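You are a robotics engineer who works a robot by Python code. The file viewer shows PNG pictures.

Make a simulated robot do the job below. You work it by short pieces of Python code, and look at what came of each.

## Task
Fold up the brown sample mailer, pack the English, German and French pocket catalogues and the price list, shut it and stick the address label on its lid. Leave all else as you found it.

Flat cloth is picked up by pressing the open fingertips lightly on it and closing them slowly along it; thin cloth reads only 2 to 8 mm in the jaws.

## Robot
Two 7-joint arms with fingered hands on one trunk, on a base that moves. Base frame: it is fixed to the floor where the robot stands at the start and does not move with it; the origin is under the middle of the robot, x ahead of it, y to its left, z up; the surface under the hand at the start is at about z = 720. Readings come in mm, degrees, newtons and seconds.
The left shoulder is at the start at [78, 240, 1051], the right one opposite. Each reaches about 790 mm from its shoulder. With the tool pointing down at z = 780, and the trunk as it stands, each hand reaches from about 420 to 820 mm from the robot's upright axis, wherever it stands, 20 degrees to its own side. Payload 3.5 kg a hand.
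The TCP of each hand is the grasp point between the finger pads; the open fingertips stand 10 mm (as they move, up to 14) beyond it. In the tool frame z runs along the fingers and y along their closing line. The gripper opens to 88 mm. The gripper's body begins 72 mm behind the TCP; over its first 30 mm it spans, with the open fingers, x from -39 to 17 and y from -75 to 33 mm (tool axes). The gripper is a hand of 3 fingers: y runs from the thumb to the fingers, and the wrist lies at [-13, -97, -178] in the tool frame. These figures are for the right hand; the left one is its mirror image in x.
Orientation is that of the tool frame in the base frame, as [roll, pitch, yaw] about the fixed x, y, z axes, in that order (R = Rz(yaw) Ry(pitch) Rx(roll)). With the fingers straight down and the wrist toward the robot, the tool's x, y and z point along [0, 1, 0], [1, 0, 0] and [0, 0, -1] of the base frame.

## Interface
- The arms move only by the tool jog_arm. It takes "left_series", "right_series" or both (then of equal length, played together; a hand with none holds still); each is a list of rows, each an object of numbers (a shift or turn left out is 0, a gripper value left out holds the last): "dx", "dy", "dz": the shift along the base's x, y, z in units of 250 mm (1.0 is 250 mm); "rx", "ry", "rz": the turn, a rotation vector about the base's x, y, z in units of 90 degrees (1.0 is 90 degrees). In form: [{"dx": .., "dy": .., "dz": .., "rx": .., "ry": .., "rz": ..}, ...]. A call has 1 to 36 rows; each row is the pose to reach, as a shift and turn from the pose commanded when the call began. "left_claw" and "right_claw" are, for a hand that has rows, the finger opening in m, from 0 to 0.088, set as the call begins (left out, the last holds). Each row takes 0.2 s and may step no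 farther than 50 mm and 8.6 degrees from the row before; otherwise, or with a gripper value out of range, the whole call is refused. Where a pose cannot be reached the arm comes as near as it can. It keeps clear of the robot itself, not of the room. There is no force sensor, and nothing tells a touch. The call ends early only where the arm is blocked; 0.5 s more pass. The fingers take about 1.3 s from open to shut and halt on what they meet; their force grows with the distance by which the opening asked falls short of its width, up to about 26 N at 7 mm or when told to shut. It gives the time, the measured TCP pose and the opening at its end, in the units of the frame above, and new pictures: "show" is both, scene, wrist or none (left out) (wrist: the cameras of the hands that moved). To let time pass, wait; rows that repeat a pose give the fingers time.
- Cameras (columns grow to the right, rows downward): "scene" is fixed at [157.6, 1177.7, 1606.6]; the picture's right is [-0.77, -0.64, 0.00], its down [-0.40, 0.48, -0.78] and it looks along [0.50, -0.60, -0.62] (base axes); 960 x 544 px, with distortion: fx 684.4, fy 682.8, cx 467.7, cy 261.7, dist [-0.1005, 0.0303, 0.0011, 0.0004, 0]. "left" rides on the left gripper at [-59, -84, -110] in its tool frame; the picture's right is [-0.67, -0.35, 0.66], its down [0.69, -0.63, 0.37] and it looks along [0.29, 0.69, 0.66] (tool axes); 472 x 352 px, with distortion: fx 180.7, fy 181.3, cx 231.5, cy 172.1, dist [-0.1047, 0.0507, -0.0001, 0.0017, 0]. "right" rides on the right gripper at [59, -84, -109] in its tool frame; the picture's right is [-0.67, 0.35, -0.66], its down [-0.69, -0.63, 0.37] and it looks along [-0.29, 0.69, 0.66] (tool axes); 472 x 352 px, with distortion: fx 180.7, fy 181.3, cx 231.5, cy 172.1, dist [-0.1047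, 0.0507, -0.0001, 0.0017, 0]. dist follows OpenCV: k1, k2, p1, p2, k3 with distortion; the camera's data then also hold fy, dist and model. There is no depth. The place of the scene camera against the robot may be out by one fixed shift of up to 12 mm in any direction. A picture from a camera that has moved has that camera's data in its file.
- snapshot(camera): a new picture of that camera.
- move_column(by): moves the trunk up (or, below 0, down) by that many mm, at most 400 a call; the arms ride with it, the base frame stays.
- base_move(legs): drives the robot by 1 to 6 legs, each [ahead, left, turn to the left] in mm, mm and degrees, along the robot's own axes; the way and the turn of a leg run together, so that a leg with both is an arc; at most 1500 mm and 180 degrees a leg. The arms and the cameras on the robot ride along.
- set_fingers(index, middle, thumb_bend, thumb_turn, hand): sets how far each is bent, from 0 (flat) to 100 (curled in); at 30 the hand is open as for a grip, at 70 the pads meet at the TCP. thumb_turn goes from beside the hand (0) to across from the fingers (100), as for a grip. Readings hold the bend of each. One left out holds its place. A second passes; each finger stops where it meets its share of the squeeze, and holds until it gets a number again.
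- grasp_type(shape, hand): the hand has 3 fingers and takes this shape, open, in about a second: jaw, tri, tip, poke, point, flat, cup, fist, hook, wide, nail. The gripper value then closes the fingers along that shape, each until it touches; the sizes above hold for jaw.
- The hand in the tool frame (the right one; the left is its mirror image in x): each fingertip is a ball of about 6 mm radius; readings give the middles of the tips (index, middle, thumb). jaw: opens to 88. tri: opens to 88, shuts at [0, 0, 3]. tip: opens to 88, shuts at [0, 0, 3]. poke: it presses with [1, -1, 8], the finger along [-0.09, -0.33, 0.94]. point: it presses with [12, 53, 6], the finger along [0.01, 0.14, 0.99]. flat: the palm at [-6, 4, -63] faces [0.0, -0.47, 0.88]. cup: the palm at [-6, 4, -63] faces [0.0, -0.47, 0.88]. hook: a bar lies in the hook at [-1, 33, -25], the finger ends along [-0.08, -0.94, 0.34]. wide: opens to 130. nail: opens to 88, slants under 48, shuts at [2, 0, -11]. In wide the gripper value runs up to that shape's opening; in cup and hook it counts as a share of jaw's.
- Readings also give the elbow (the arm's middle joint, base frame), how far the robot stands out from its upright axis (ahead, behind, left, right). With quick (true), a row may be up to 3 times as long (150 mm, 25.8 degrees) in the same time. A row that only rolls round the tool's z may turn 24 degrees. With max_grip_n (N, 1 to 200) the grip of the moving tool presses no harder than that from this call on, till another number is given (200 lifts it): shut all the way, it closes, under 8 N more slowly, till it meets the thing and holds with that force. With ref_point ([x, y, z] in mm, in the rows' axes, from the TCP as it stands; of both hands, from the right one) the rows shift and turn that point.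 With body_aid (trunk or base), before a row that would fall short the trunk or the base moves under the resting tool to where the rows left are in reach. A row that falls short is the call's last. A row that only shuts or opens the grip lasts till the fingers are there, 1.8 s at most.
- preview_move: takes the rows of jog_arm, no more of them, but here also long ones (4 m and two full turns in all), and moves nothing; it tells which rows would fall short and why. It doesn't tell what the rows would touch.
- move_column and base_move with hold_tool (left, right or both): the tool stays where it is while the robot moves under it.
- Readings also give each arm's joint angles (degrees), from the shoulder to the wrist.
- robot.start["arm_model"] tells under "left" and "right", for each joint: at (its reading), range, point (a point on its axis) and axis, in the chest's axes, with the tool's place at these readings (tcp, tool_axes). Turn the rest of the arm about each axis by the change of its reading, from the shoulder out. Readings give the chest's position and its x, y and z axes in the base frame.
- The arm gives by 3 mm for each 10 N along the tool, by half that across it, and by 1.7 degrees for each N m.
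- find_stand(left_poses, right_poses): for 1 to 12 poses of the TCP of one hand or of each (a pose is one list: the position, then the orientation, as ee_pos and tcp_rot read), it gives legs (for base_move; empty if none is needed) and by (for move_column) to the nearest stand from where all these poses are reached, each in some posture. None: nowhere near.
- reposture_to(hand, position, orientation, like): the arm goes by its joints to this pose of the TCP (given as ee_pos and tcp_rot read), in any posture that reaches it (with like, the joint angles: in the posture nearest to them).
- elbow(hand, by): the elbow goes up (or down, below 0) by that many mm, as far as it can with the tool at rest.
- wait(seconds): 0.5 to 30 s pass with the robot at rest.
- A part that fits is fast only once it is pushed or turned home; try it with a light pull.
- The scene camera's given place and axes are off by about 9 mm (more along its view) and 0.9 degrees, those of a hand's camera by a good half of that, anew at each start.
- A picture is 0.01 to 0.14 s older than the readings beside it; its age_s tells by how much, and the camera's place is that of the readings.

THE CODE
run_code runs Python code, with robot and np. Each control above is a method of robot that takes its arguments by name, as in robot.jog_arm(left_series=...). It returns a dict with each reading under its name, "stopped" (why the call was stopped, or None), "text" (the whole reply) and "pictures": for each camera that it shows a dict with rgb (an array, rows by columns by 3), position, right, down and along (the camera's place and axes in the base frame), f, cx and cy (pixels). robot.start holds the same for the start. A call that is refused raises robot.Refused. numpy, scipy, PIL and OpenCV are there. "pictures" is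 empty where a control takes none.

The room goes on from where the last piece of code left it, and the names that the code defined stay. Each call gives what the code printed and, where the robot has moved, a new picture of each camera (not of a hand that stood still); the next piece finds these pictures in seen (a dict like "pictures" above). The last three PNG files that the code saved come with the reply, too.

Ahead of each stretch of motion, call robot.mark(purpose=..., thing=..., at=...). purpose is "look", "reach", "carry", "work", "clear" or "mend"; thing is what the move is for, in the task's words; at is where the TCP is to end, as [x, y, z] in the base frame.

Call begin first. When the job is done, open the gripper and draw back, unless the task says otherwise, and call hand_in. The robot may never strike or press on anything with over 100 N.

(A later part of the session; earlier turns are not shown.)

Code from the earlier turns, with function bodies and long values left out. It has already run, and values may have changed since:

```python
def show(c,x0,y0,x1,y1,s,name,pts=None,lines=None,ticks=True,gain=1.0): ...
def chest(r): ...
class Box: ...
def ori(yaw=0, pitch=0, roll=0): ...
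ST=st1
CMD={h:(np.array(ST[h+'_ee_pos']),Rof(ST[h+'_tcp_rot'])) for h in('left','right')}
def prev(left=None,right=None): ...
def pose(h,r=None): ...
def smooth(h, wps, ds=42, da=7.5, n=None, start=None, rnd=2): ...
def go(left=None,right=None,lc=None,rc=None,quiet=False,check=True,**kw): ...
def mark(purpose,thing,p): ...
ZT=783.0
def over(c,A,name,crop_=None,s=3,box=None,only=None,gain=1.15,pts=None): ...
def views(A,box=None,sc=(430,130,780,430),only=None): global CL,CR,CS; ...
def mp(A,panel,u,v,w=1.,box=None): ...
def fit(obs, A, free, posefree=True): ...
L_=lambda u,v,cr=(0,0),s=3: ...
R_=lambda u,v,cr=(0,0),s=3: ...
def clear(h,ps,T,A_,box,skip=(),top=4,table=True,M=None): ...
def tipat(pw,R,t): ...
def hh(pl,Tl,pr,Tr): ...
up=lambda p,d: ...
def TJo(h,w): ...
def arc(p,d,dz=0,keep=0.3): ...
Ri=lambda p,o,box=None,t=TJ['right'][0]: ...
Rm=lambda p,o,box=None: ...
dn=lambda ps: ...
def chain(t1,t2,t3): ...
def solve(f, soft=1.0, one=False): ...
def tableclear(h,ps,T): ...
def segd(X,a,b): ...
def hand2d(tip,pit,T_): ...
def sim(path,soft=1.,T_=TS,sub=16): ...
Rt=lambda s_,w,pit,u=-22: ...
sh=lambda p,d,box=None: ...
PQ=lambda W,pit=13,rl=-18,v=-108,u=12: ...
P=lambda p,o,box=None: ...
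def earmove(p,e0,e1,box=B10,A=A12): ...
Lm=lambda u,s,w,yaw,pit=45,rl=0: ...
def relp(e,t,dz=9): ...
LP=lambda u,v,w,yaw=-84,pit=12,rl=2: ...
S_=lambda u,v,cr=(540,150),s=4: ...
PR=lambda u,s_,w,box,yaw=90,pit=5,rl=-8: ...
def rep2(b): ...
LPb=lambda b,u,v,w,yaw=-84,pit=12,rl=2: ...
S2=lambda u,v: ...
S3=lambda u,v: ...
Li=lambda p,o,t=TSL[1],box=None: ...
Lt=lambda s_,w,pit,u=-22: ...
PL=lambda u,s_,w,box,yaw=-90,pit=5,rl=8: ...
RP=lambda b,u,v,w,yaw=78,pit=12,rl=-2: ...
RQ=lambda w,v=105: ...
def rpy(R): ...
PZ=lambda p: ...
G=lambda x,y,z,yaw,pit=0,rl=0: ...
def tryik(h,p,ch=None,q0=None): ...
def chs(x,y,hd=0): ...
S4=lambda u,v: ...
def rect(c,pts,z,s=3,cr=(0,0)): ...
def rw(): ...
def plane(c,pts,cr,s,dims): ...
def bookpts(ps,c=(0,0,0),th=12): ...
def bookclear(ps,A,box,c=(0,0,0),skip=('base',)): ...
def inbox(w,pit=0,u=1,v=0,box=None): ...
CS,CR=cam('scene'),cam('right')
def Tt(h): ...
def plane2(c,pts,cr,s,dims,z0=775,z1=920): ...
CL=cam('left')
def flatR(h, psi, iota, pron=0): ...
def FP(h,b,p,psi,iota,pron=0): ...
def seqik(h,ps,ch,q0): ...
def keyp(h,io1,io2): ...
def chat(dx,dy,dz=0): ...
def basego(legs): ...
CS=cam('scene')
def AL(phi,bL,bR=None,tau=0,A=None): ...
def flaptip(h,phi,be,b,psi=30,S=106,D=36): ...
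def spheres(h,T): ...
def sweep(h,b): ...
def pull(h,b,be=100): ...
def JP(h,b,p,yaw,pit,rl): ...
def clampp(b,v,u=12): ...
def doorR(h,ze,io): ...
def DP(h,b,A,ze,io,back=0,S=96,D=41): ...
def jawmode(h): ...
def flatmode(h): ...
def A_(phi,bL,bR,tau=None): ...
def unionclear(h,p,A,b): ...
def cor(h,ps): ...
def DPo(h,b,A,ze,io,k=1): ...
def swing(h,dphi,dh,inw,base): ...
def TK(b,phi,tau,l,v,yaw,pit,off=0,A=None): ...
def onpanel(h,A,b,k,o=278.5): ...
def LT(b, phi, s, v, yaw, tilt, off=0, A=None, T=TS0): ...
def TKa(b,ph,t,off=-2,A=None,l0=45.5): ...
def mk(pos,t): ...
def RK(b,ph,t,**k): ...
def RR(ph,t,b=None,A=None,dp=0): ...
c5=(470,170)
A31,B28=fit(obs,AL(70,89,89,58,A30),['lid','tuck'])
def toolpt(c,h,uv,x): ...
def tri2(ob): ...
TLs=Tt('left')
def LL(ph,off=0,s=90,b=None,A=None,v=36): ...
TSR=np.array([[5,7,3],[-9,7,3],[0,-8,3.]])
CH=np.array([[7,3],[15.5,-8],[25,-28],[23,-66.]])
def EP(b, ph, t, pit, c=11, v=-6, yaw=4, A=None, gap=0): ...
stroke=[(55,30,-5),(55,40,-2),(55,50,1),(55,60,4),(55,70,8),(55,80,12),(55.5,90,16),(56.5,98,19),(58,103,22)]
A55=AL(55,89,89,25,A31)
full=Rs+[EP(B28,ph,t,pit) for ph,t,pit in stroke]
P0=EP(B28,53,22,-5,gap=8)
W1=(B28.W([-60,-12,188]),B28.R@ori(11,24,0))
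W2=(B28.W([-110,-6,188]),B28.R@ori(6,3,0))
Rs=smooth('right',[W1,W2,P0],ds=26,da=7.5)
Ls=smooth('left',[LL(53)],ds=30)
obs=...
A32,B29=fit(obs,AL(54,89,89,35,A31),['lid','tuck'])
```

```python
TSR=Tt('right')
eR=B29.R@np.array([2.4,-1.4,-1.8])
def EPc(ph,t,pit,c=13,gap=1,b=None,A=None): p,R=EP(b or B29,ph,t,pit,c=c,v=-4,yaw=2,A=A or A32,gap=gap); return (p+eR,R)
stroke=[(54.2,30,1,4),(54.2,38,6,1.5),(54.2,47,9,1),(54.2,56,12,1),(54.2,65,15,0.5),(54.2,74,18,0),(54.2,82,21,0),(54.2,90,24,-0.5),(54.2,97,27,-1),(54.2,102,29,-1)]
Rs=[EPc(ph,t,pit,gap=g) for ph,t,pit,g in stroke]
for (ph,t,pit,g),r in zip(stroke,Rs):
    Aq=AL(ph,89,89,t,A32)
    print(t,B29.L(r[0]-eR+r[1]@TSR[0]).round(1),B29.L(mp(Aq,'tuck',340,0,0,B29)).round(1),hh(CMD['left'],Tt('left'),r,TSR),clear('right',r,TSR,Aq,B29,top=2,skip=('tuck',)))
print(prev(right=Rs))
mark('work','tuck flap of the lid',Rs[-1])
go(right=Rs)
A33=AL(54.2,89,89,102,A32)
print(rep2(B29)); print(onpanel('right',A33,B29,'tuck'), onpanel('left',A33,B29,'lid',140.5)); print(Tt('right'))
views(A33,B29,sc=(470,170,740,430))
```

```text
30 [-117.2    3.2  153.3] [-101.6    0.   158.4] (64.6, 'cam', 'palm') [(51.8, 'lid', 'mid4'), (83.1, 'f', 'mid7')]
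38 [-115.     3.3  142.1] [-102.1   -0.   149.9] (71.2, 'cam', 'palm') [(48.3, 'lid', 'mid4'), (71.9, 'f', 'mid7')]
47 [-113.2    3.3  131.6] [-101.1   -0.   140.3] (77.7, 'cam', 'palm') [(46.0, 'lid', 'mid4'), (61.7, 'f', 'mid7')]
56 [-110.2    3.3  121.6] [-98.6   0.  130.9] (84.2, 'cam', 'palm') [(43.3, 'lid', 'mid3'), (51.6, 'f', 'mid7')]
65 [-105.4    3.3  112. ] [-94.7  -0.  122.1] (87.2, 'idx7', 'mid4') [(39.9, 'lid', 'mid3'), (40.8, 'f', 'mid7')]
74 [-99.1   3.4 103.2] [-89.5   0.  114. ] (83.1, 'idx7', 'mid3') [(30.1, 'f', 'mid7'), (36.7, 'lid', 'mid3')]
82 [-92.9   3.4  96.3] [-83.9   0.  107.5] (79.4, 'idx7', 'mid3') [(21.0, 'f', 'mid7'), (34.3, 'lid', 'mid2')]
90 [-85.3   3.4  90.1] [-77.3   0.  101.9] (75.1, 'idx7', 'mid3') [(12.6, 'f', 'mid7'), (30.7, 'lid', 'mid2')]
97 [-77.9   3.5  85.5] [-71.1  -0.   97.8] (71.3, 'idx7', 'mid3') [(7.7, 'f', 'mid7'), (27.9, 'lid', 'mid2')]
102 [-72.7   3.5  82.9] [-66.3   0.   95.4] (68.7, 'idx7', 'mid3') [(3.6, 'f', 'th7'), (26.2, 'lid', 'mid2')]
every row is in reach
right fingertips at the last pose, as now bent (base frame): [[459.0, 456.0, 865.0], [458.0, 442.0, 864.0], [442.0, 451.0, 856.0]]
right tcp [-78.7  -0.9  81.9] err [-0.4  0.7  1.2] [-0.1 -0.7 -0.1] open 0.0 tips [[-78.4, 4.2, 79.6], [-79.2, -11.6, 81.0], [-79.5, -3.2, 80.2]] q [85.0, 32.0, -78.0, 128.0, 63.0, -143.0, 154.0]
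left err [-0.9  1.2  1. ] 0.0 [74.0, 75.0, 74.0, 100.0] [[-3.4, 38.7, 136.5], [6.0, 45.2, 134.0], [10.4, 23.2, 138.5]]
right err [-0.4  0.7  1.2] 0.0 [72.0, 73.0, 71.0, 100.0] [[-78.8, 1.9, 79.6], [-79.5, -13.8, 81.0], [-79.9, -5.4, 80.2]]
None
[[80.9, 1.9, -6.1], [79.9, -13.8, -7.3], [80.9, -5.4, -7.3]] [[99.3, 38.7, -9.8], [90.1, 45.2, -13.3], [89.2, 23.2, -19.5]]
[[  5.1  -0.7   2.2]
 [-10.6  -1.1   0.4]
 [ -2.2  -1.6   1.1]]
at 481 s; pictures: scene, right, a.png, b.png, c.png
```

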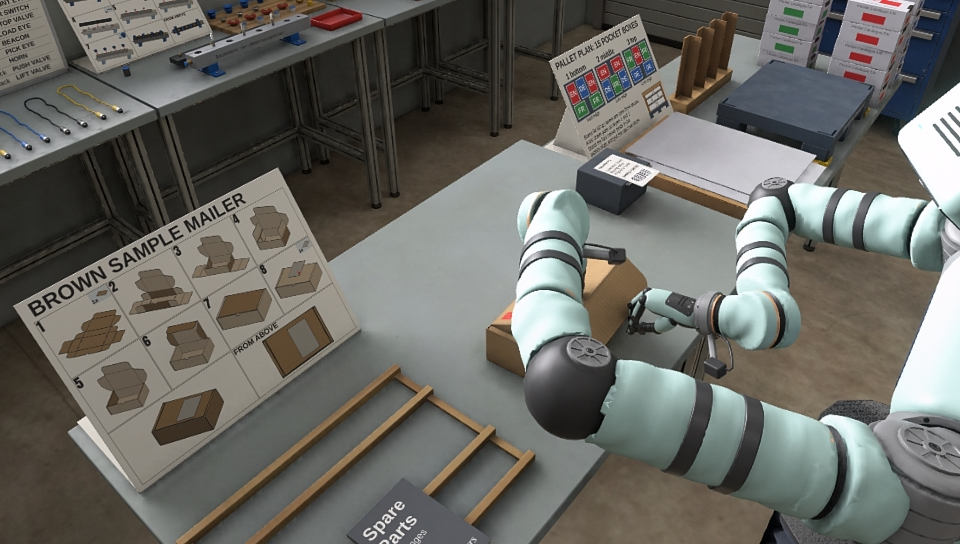

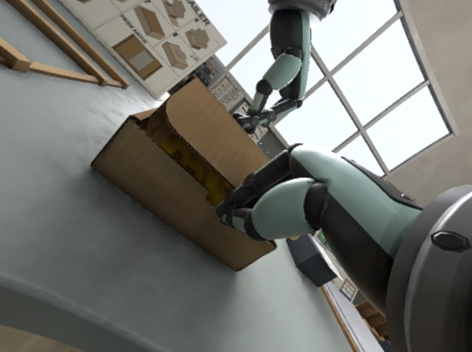

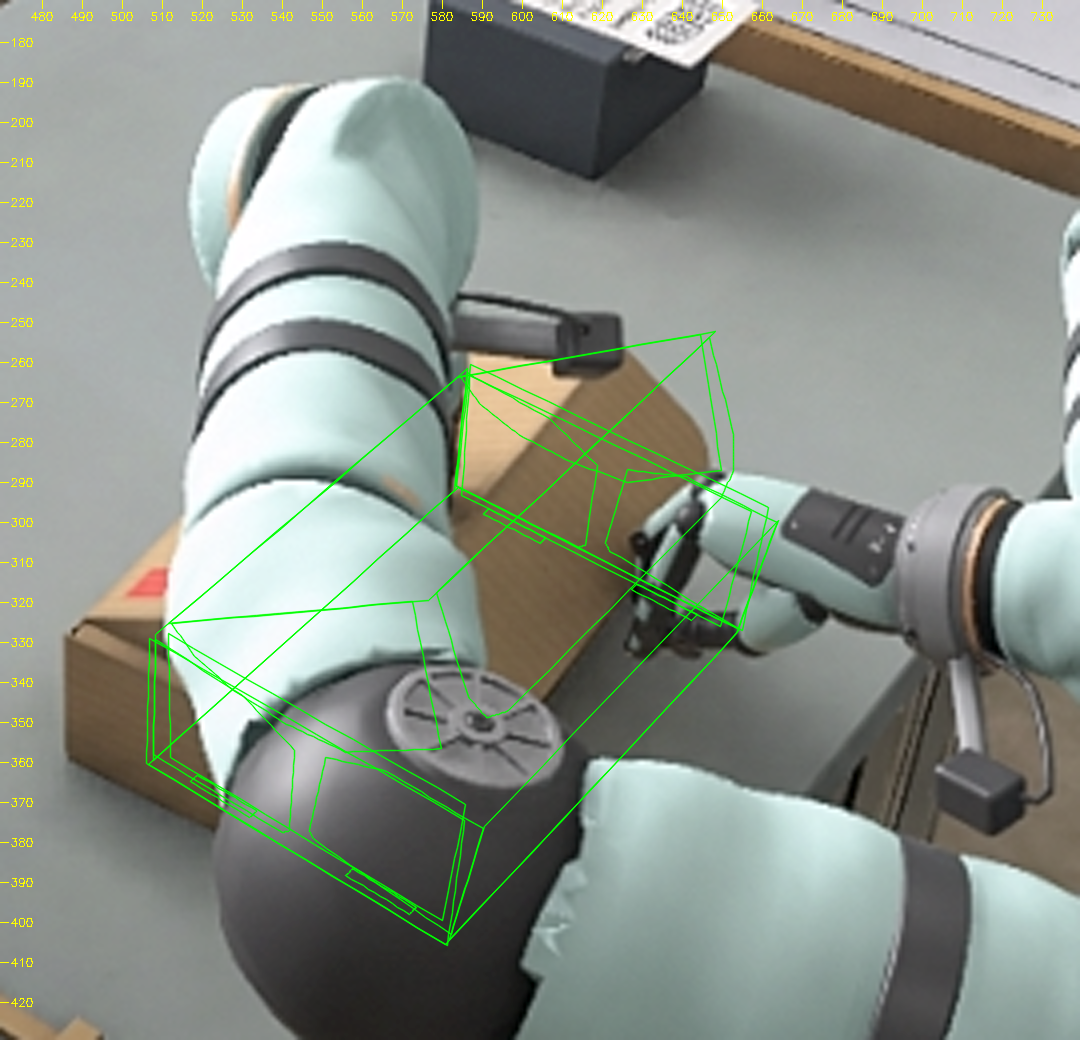

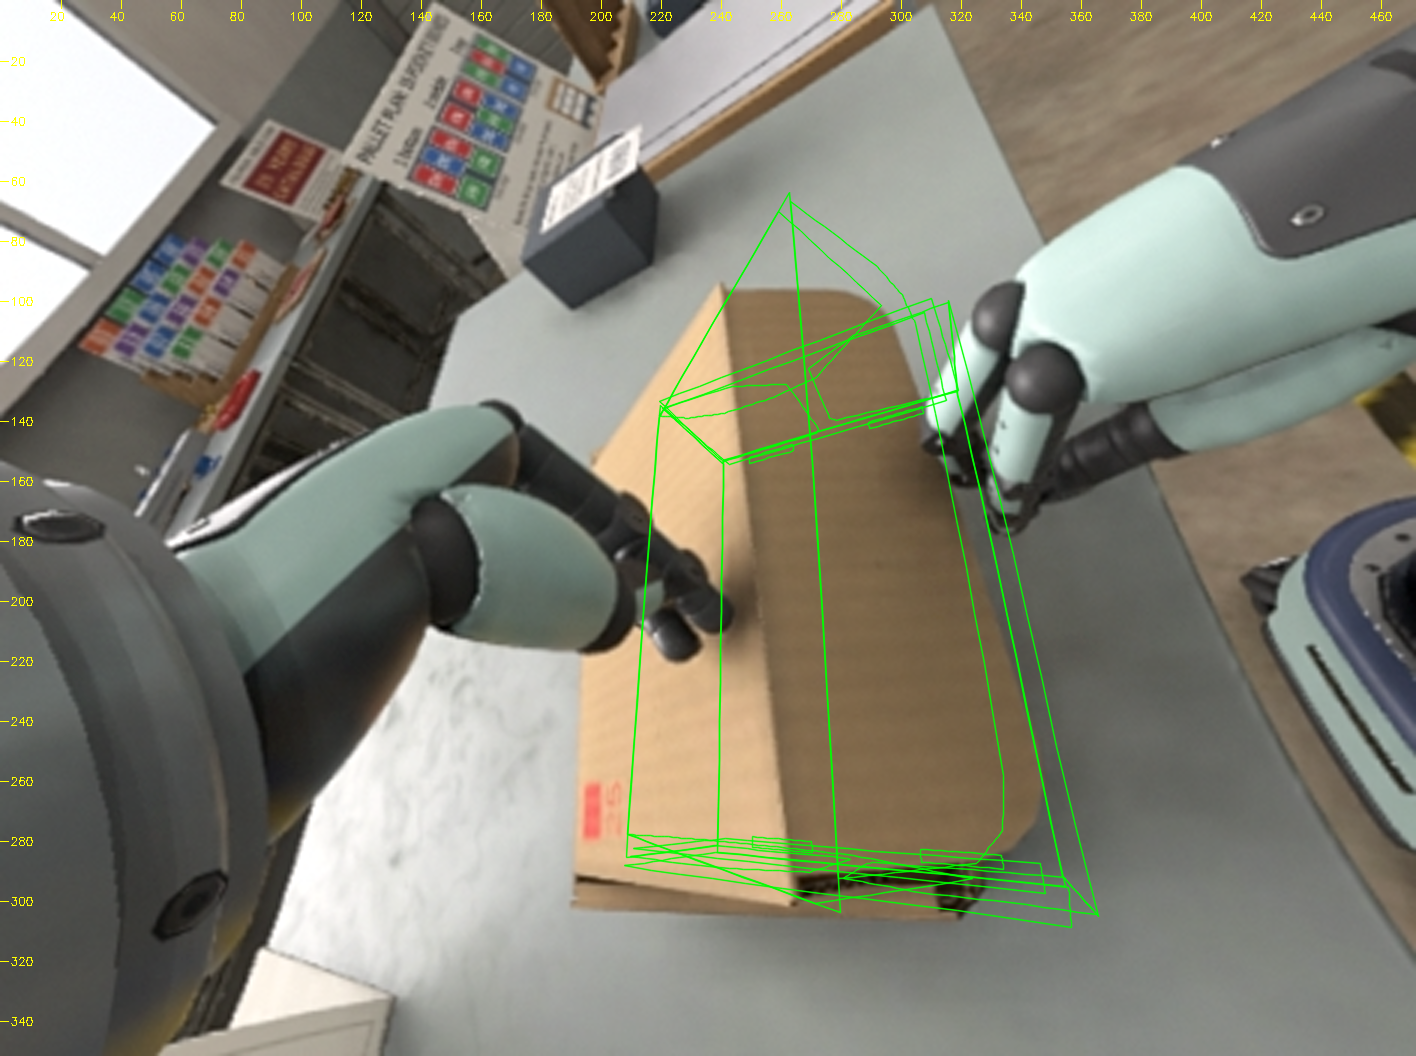

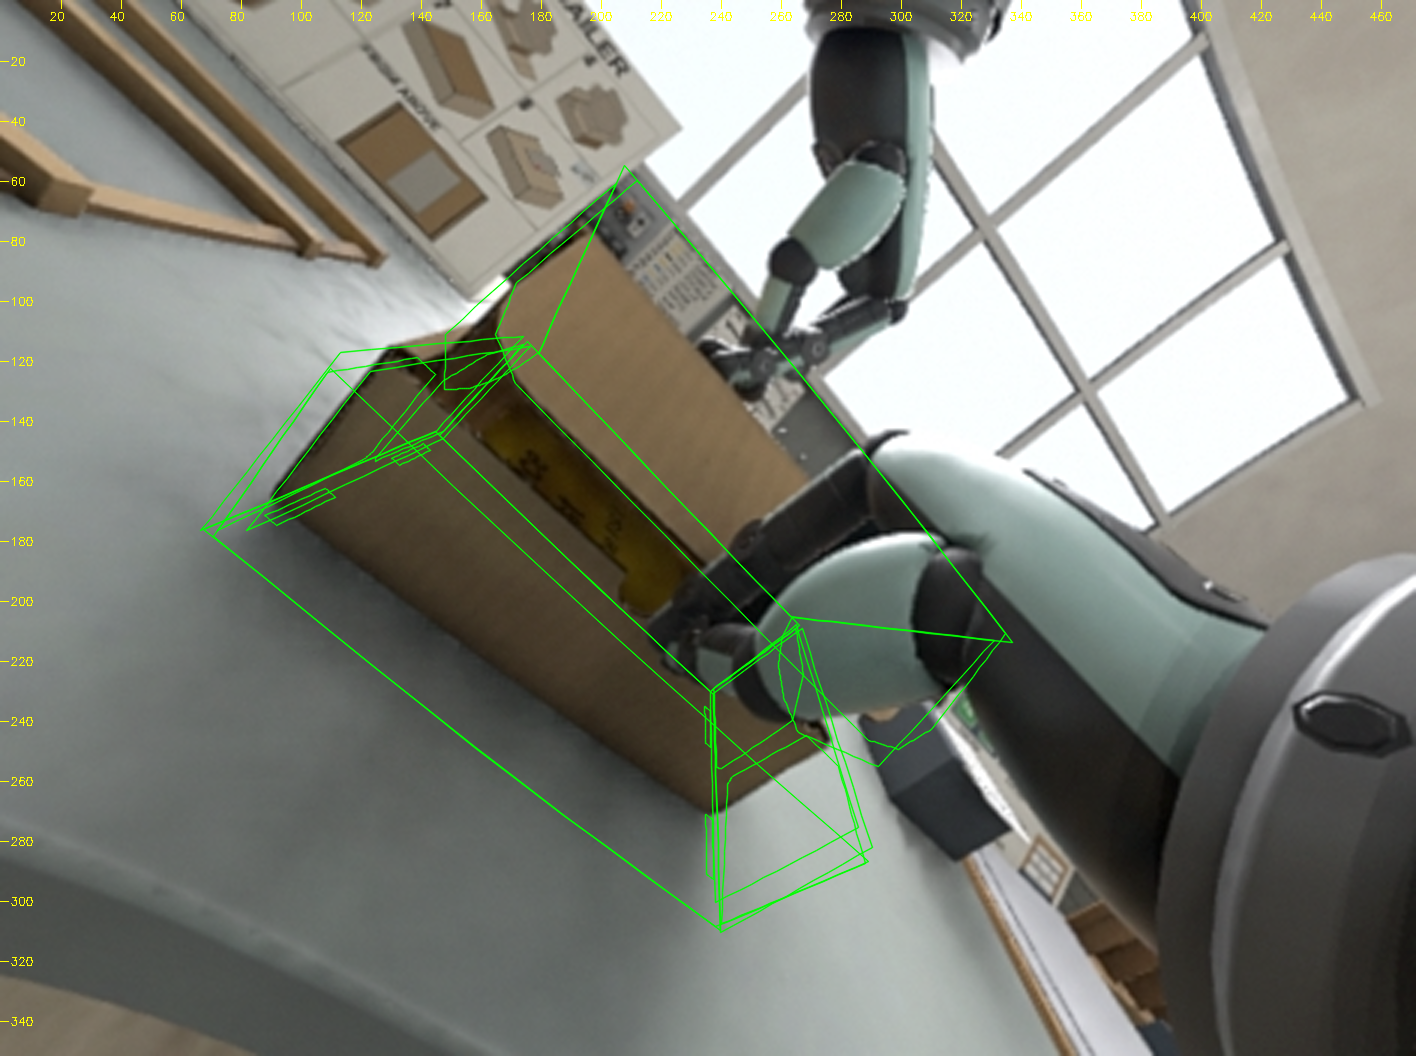

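```python
B=Box(558,468,0,ZT)
obs=[(*L_(722,283),'lid',(278.5,-101)),(*L_(796,905),'lid',(278.5,101)),(*L_(577,876),'lid',(140.5,101)),(*L_(597,462),'lid',(140.5,-101)),
     (*R_(586,222),'lid',(278.5,101)),(*R_(780,445),'lid',(278.5,-50),(278.5,50)),
     (*R_(520,378),'tuck',(340,-50),(340,50)),(*R_(690,548),'tuck',(340,-50),(340,50)),
     (*L_(912,380),'tuck',(340,-50),(340,50)),(*L_(1020,700),'tuck',(340,-50),(340,50)),
     (*R_(272,497),'base',(-71,109)),(*R_(712,815),'base',(-71,-109)),
     (*S_(68,757,c5,4),'base',(71,111)),(*S_(85,620,c5,4),'lid',(140.5,101))]
A33,B30=fit(obs,AL(61,89,89,72,A32),['lid','tuck'])
print('phi',A33['lid']+A33['b']-90)
print(onpanel('right',A33,B30,'tuck'), onpanel('left',A33,B30,'lid',140.5)); print(rep2(B30))
print('edge',B30.L(mp(A33,'tuck',340,0,0,B30)).round(1))
over(CS,A33,'a.png',(470,170,740,430),4,B30,None);over(CL,A33,'b.png',None,3,B30,None);over(CR,A33,'c.png',(70,50,310,290),5,B30,None)
```

```text
shift [ 9.6 -8.   4.6] pose [567.6 460.  783. ] 4.6 {'lid': np.float64(63.5), 'tuck': np.float64(59.5)} res [1.  1.8 1.2 3.7 4.2 0.2 0.1 1.  0.1 0.8 0.6 1.  1.5 0.8]
phi 63.1711538924979
[[82.9, 4.8, 9.9], [84.1, -10.7, 7.5], [84.1, -2.4, 8.5]] [[126.8, 33.6, -9.8], [116.7, 39.1, -12.1], [116.9, 16.7, -17.1]]
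left err [-0.8  1.3  1. ] 0.0 [74.0, 75.0, 74.0, 100.0] [[-37.4, 33.6, 136.5], [-27.3, 39.1, 134.0], [-25.3, 16.7, 138.5]]
right err [-0.3  0.8  1.2] 0.0 [72.0, 73.0, 71.0, 100.0] [[-116.1, 4.8, 79.6], [-118.5, -10.7, 81.0], [-118.0, -2.4, 80.2]]
None
edge [-104.1    0.   100.4]
at 481 s; pictures: a.png, b.png, c.png
```

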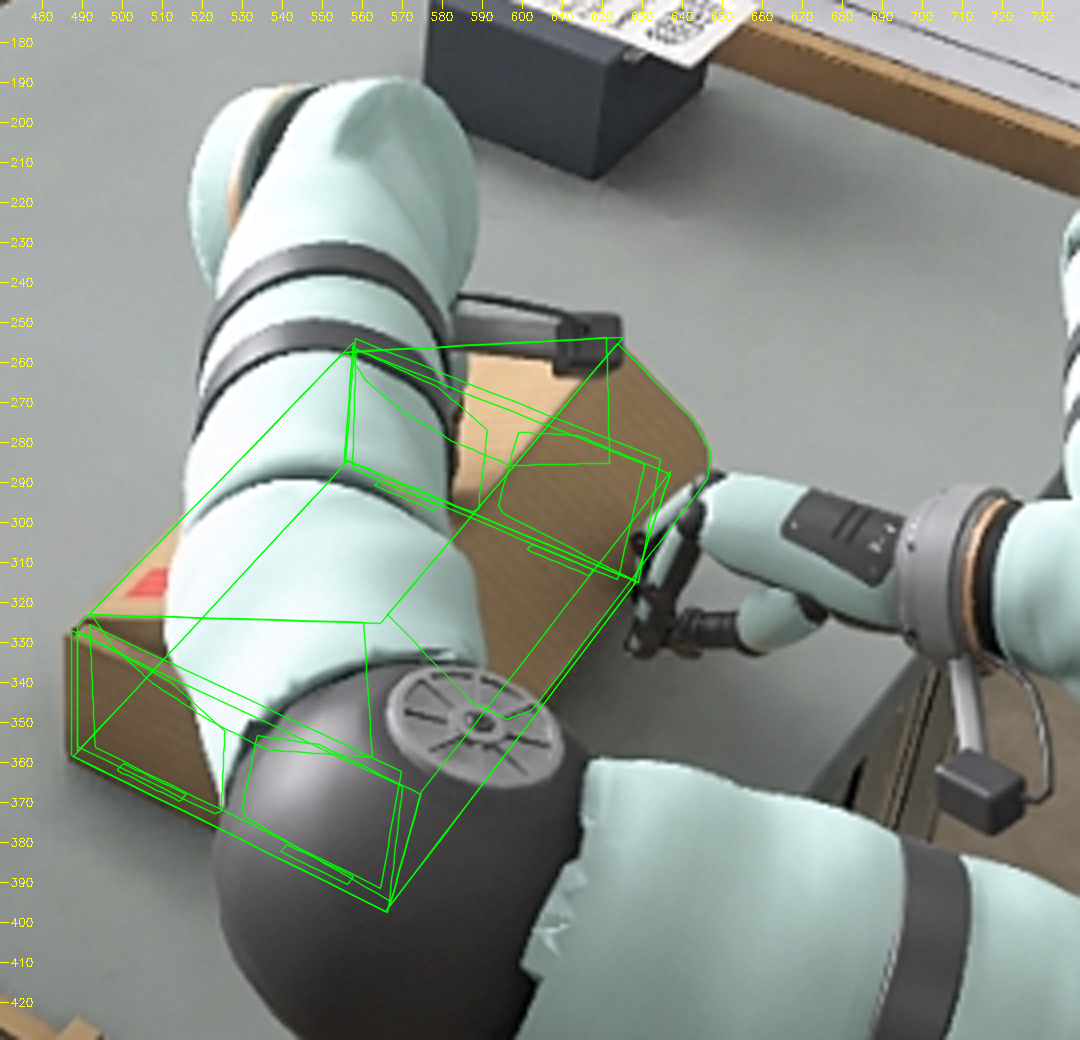

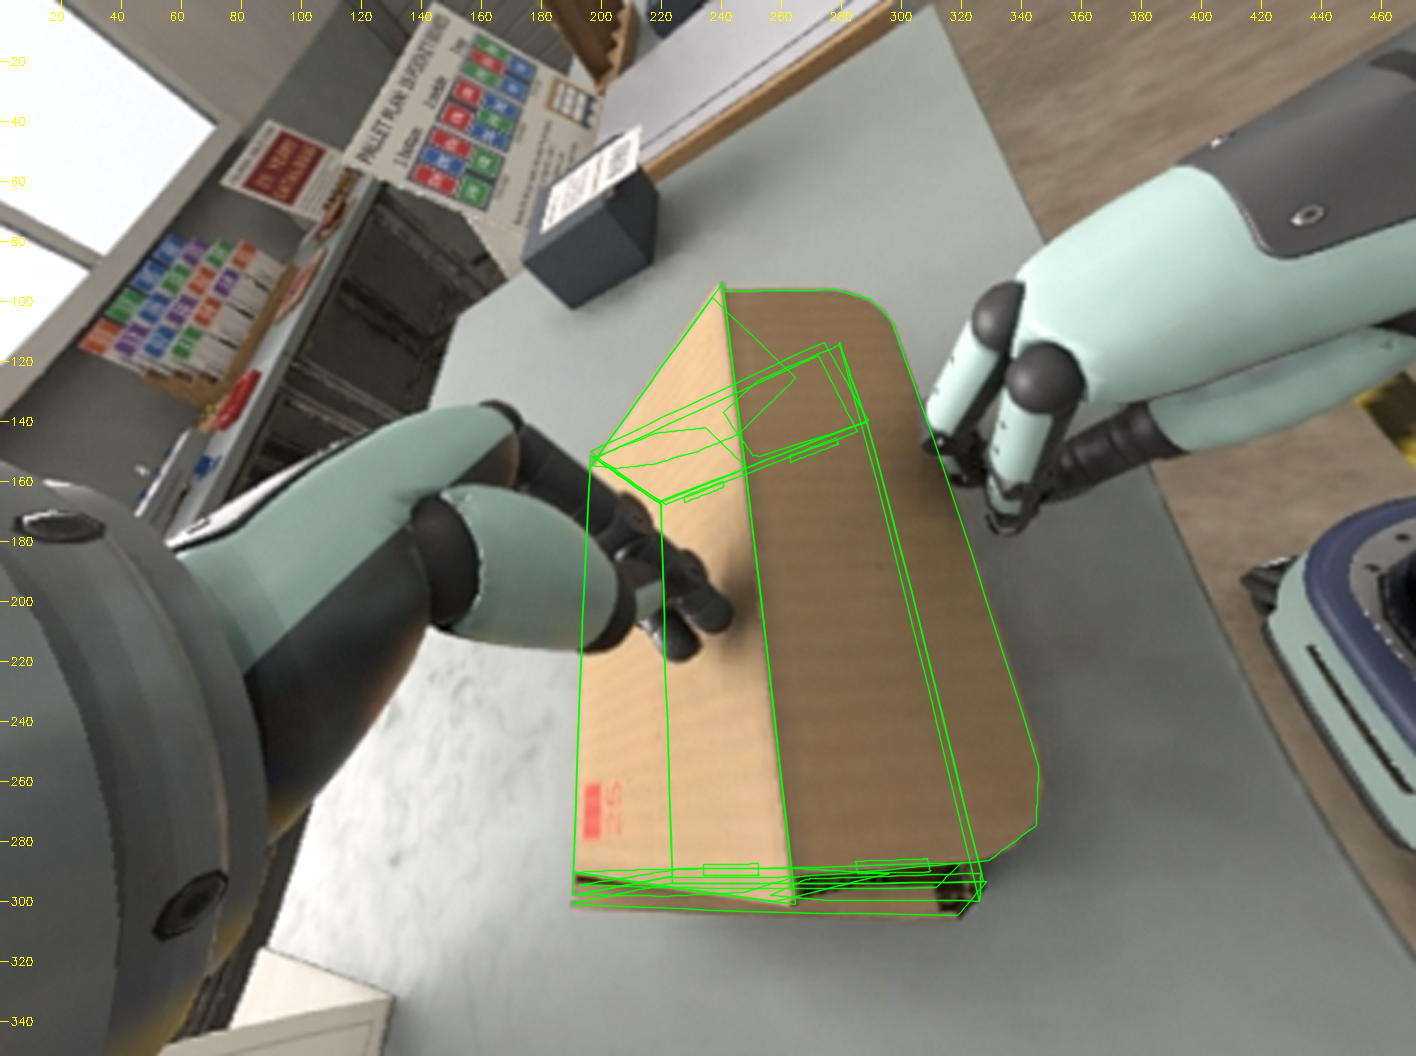

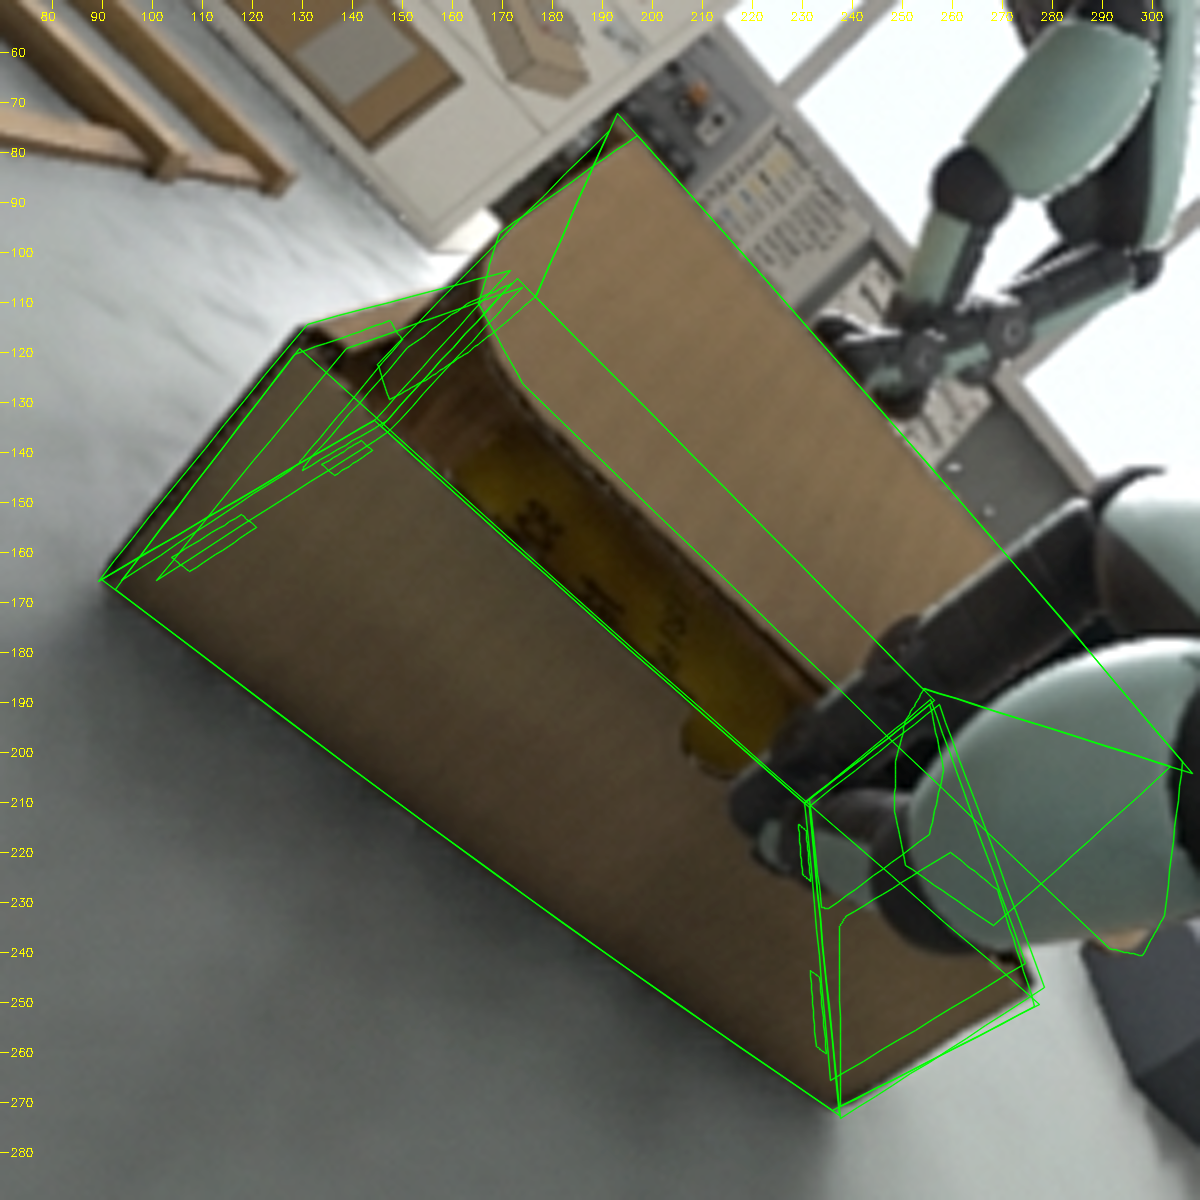

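```python
TLs=Tt('left'); TSR=Tt('right'); print(TLs,TSR)
def LH(ph,off=0,s=42,b=None,A=None,v=-3,yaw=-32,tilt=20): return LT(b or B30,ph,s,v,yaw,tilt,off,A or A33,TLs)
E0=mp(A33,'tuck',340,-8,0,B30); p,R=CMD['right']
Eloc=R.T@(E0-p); print('edge in tool',Eloc.round(1))
E1=mp(AL(56,89,89,56,A33),'tuck',340,-8,0,B30)
R1=B30.R@ori(0,27,0)
PR=tipat(E1,R1,Eloc)
W1=LT(B30,56,105,20,-52,11,14,A33,TLs); W2=LH(56,12,55)
Ls=smooth('left',[W1,W2,LH(56,0)],ds=24,da=7)
Rs=smooth('right',[PR],n=len(Ls))
print(len(Ls),prev(left=Ls,right=Rs))
A56=AL(56,89,89,56,A33)
for l,r in zip(Ls,Rs): print(B30.L(l[0]).round(0),hh(l,TLs,r,TSR),clear('left',l,TLs,A56,B30,top=2))
print(prev(left=Ls+[LH(ph,0,42) for ph in(60,66,72)]))
```

```text
[[-3.7 -6.  -1.2]
 [ 8.  -6.7 -0.1]
 [ 0.  14.2 -5.2]] [[  5.1  -0.7   2.2]
 [-10.6  -1.1   0.4]
 [ -2.2  -1.6   1.1]]
edge in tool [ -6.1  21.  -10.8]
7 every row is in reach
left fingertips at the last pose, as now bent (base frame): [[600.0, 460.0, 887.0], [606.0, 470.0, 885.0], [621.0, 454.0, 885.0]]
right fingertips at the last pose, as now bent (base frame): [[453.0, 456.0, 888.0], [454.0, 442.0, 889.0], [452.0, 448.0, 889.0]]
[-23.  26. 138.] (77.5, 'idx7', 'mid3') [(-5.6, 'lid', 'idx7'), (9.0, 'tuck', 'idx7')]
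[-10.  21. 143.] (86.2, 'idx7', 'mid3') [(5.9, 'lid', 'idx7'), (19.7, 'tuck', 'idx7')]
[  2.  16. 142.] (94.2, 'idx7', 'mid3') [(12.2, 'lid', 'idx7'), (32.0, 'tuck', 'idx7')]
[ 14.   9. 135.] (102.5, 'idx7', 'mid3') [(13.6, 'lid', 'idx7'), (44.5, 'tuck', 'idx7')]
[ 26.   2. 126.] (104.2, 'cam', 'idx0') [(12.6, 'lid', 'idx7'), (58.2, 'tuck', 'idx7')]
[ 38.  -4. 112.] (102.5, 'cam', 'mid0') [(7.7, 'lid', 'idx7'), (39.7, 'b', 'th7')]
[ 41.  -4. 101.] (96.3, 'cam', 'mid0') [(0.5, 'lid', 'idx7'), (29.0, 'b', 'th7')]
every row is in reach
left fingertips at the last pose, as now bent (base frame): [[592.0, 459.0, 876.0], [598.0, 469.0, 875.0], [613.0, 453.0, 875.0]]
at 484 s; pictures: scene
```

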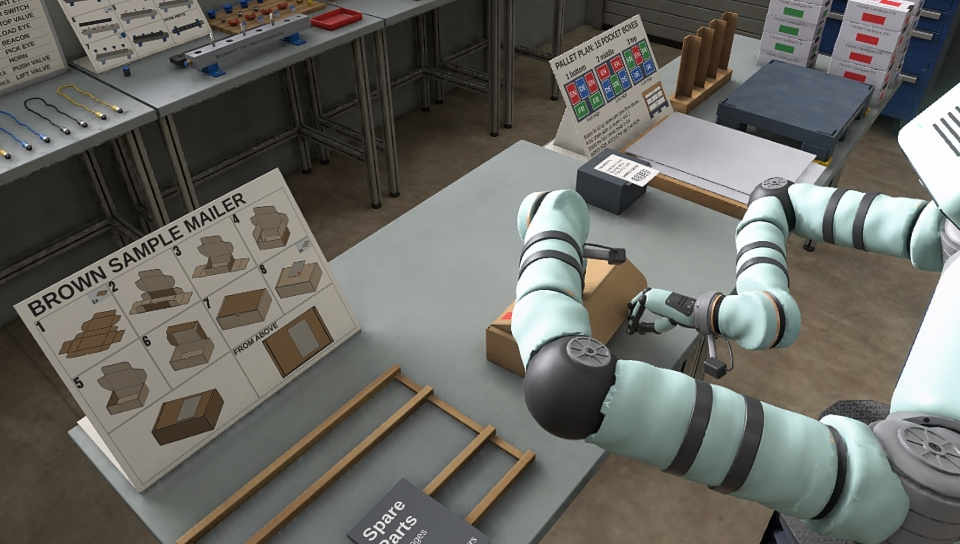

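```python
TLs=Tt('left')
Ls=smooth('left',[W1,W2,LH(56,0)],ds=24,da=7)
mark('mend','lid of the mailer',Ls[-1])
go(left=Ls,right=Rs)
print(rep2(B30)); print(onpanel('right',A56,B30,'tuck'), onpanel('left',A56,B30,'lid',140.5)); print(Tt('right'),Tt('left'))
views(A56,B30,sc=(470,170,740,430))
```

```text
left tcp [ 50.1  -7.1 103.1] err [-0.2  1.5  2.1] [0.2 0.1 0.1] open 0.0 tips [[43.1, -6.7, 107.3], [48.8, 3.0, 104.8], [63.9, -12.5, 104.1]] q [113.0, 34.0, -93.0, 58.0, 131.0, -70.0, 40.0]
right tcp [-106.8  -17.7  108.2] err [-2.7  1.3  1.8] [ 0.2 -0.6 -0.1] open 0.0 tips [[-106.8, -12.6, 105.9], [-106.8, -28.3, 107.3], [-107.5, -20.0, 106.5]] q [88.0, 36.0, -74.0, 130.0, 65.0, -135.0, 146.0]
left err [-0.1  1.5  2.1] 0.0 [74.0, 75.0, 74.0, 100.0] [[33.5, -1.5, 107.3], [40.0, 7.7, 104.8], [53.8, -9.0, 104.1]]
right err [-2.6  1.5  1.8] 0.0 [72.0, 73.0, 71.0, 100.0] [[-116.4, 4.8, 105.9], [-117.6, -10.9, 107.3], [-117.7, -2.5, 106.5]]
None
[[83.6, 4.8, 11.2], [84.3, -10.9, 9.5], [84.7, -2.5, 10.2]] [[52.0, -1.5, -9.3], [45.2, 7.7, -10.9], [33.3, -9.0, -18.0]]
[[  5.1  -0.7   2.2]
 [-10.6  -1.1   0.4]
 [ -2.2  -1.6   1.1]] [[-3.4 -7.3 -1.5]
 [ 8.1 -6.2 -1.4]
 [ 0.9 13.8 -5.5]]
at 486 s; pictures: scene, right, left, a.png, b.png, c.png
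```

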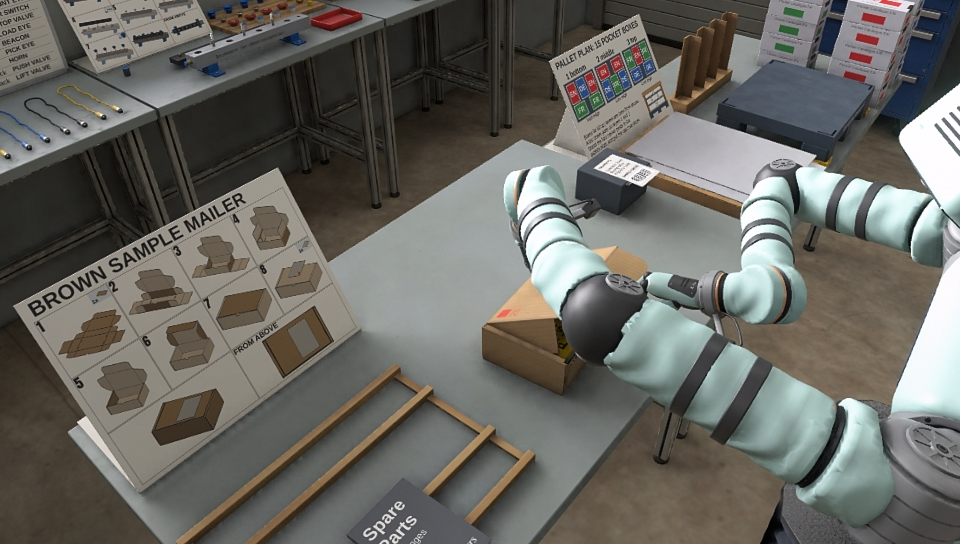

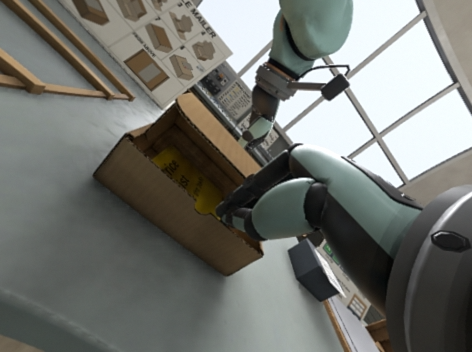

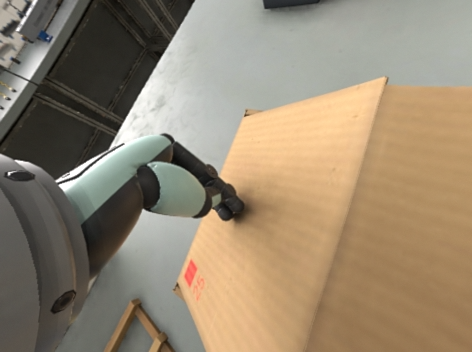

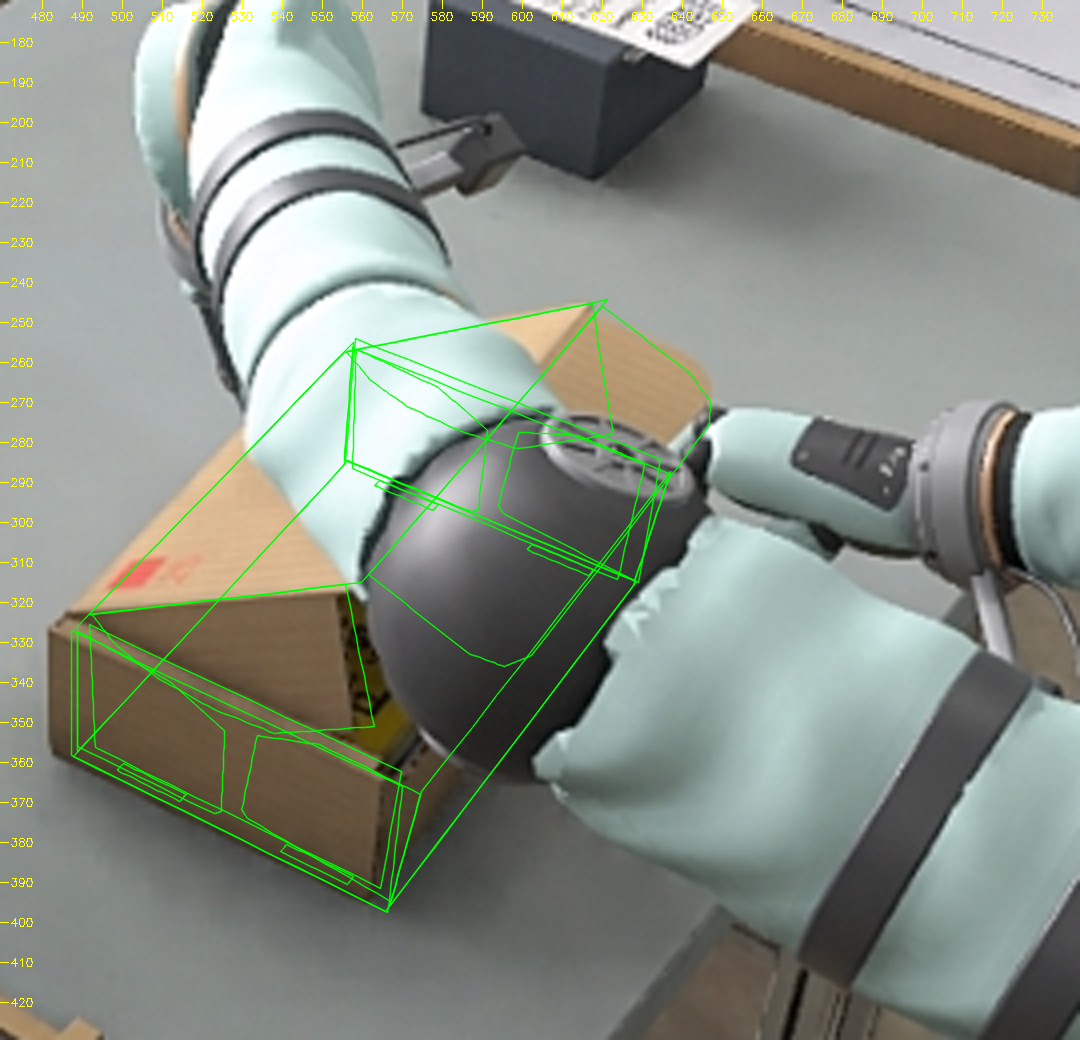

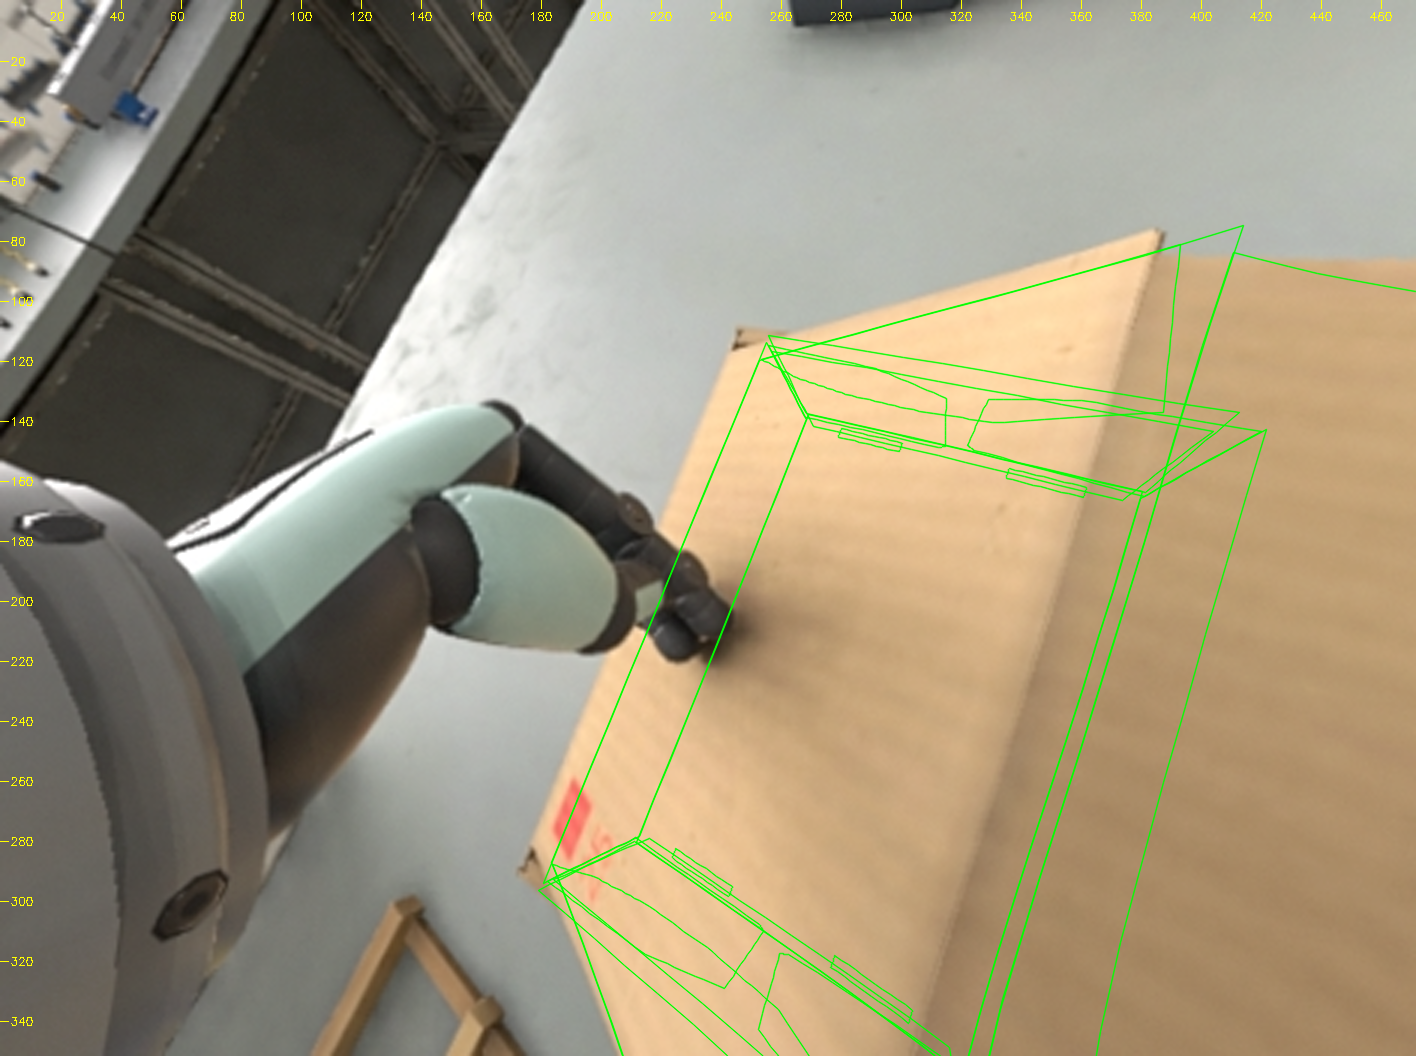

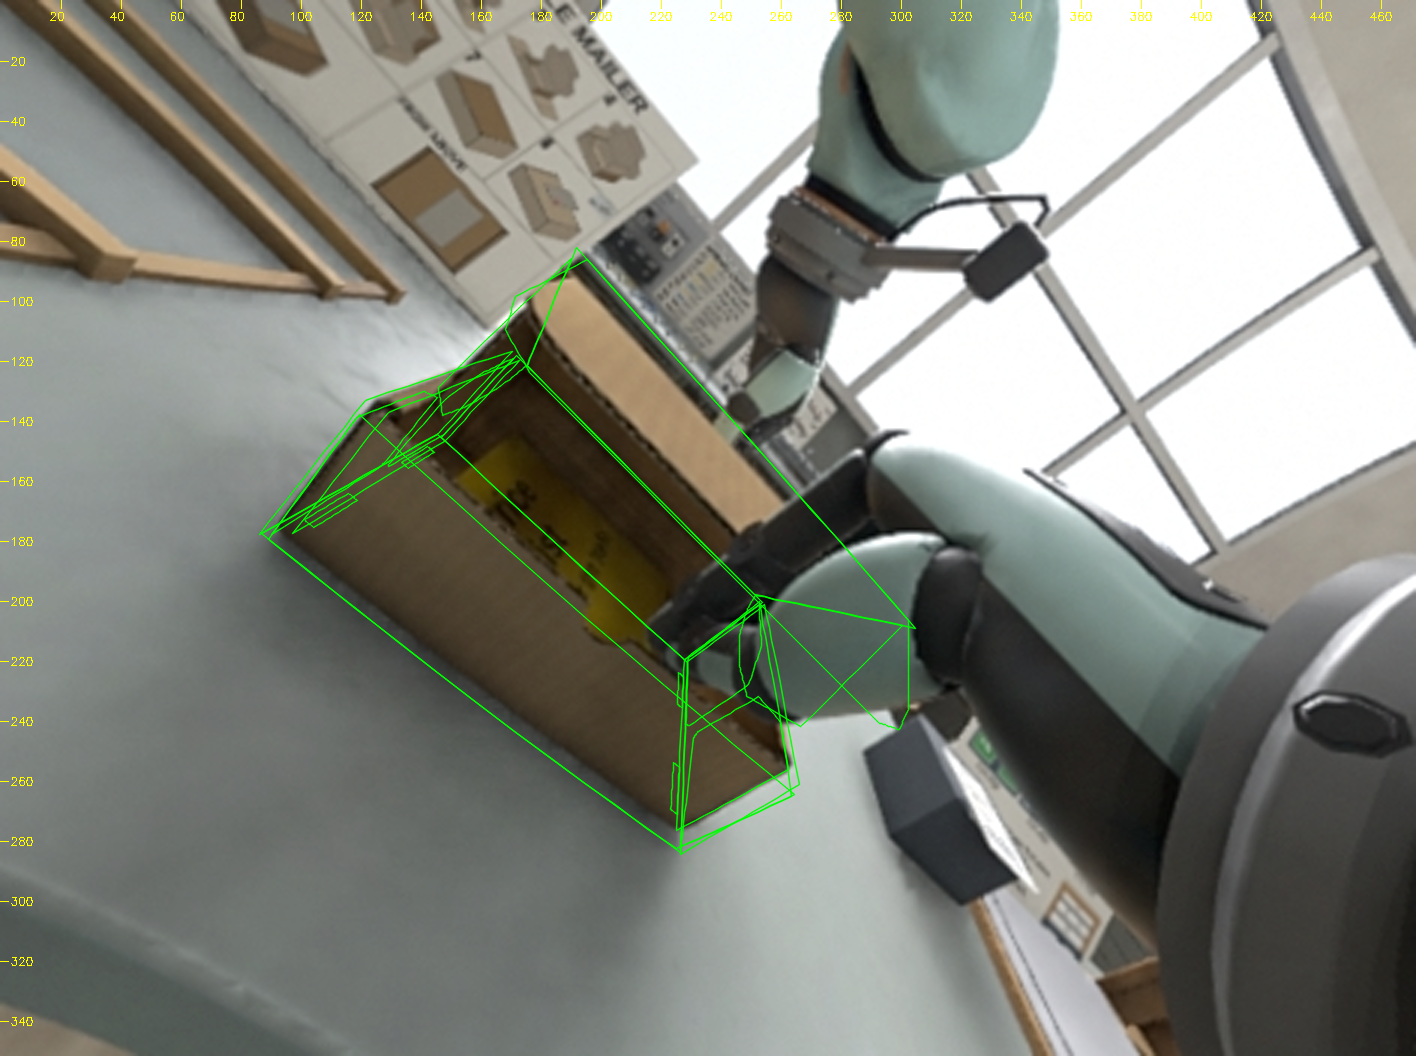

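```python
B=Box(575,461,4.6,ZT)
obs=[(*L_(1162,231),'lid',(278.5,-101)),(*L_(925,990),'lid',(278.5,-50),(278.5,50)),(*L_(537,856),'lid',(140.5,101)),(*L_(738,348),'lid',(140.5,-101)),
     (*R_(572,263),'lid',(278.5,101)),(*R_(760,470),'lid',(278.5,-50),(278.5,50)),
     (*R_(560,342),'tuck',(340,-50),(340,50)),(*R_(735,527),'tuck',(340,-50),(340,50)),
     (*R_(280,527),'base',(-71,109)),(*R_(680,830),'base',(-71,-109)),
     (*S_(51,752,c5,4),'base',(71,111)),(*S_(68,612,c5,4),'lid',(140.5,101)),(*S_(596,305,c5,4),'lid',(278.5,-101)),(*S_(352,588,c5,4),'lid',(278.5,101)),(*S_(372,897,c5,4),'base',(-71,111))]
A34,B31=fit(obs,AL(56,89,89,45,A33),['lid','tuck'])
print('phi',A34['lid']+A34['b']-90)
print(onpanel('right',A34,B31,'tuck'), onpanel('left',A34,B31,'lid',140.5)); print(rep2(B31))
E0=mp(A34,'tuck',340,-8,0,B31);p,R=pose('right')
print('edge',B31.L(E0).round(1),(R.T@(E0-p)).round(1))
over(CS,A34,'a.png',(470,170,740,430),4,B31,None);show(CR,200,130,300,230,10,'b.png',gain=1.8);over(CR,A34,'c.png',(70,50,310,290),5,B31,None)
```

```text
shift [ 2.1 -1.   1. ] pose [577.1 460.  783. ] 5.6 {'lid': np.float64(58.8), 'tuck': np.float64(38.2)} res [1.5 2.5 0.8 1.9 2.  0.1 0.4 0.4 1.4 1.5 2.1 0.6 2.9 1.  1.5]
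phi 58.46698325267306
[[83.2, 7.8, 27.3], [84.5, -7.9, 25.8], [84.5, 0.5, 26.6]] [[59.6, -1.1, -6.6], [52.6, 8.0, -8.0], [40.7, -8.9, -14.4]]
left err [-0.   1.5  2.1] 0.0 [74.0, 75.0, 74.0, 100.0] [[24.0, -1.1, 107.3], [30.7, 8.0, 104.8], [44.2, -8.9, 104.1]]
right err [-2.6  1.6  1.8] 0.0 [72.0, 73.0, 71.0, 100.0] [[-125.7, 7.8, 105.9], [-127.2, -7.9, 107.3], [-127.2, 0.5, 106.5]]
None
edge [-107.5   -8.   136.6] [-10.2  30.  -16.4]
at 486 s; pictures: a.png, b.png, c.png
```

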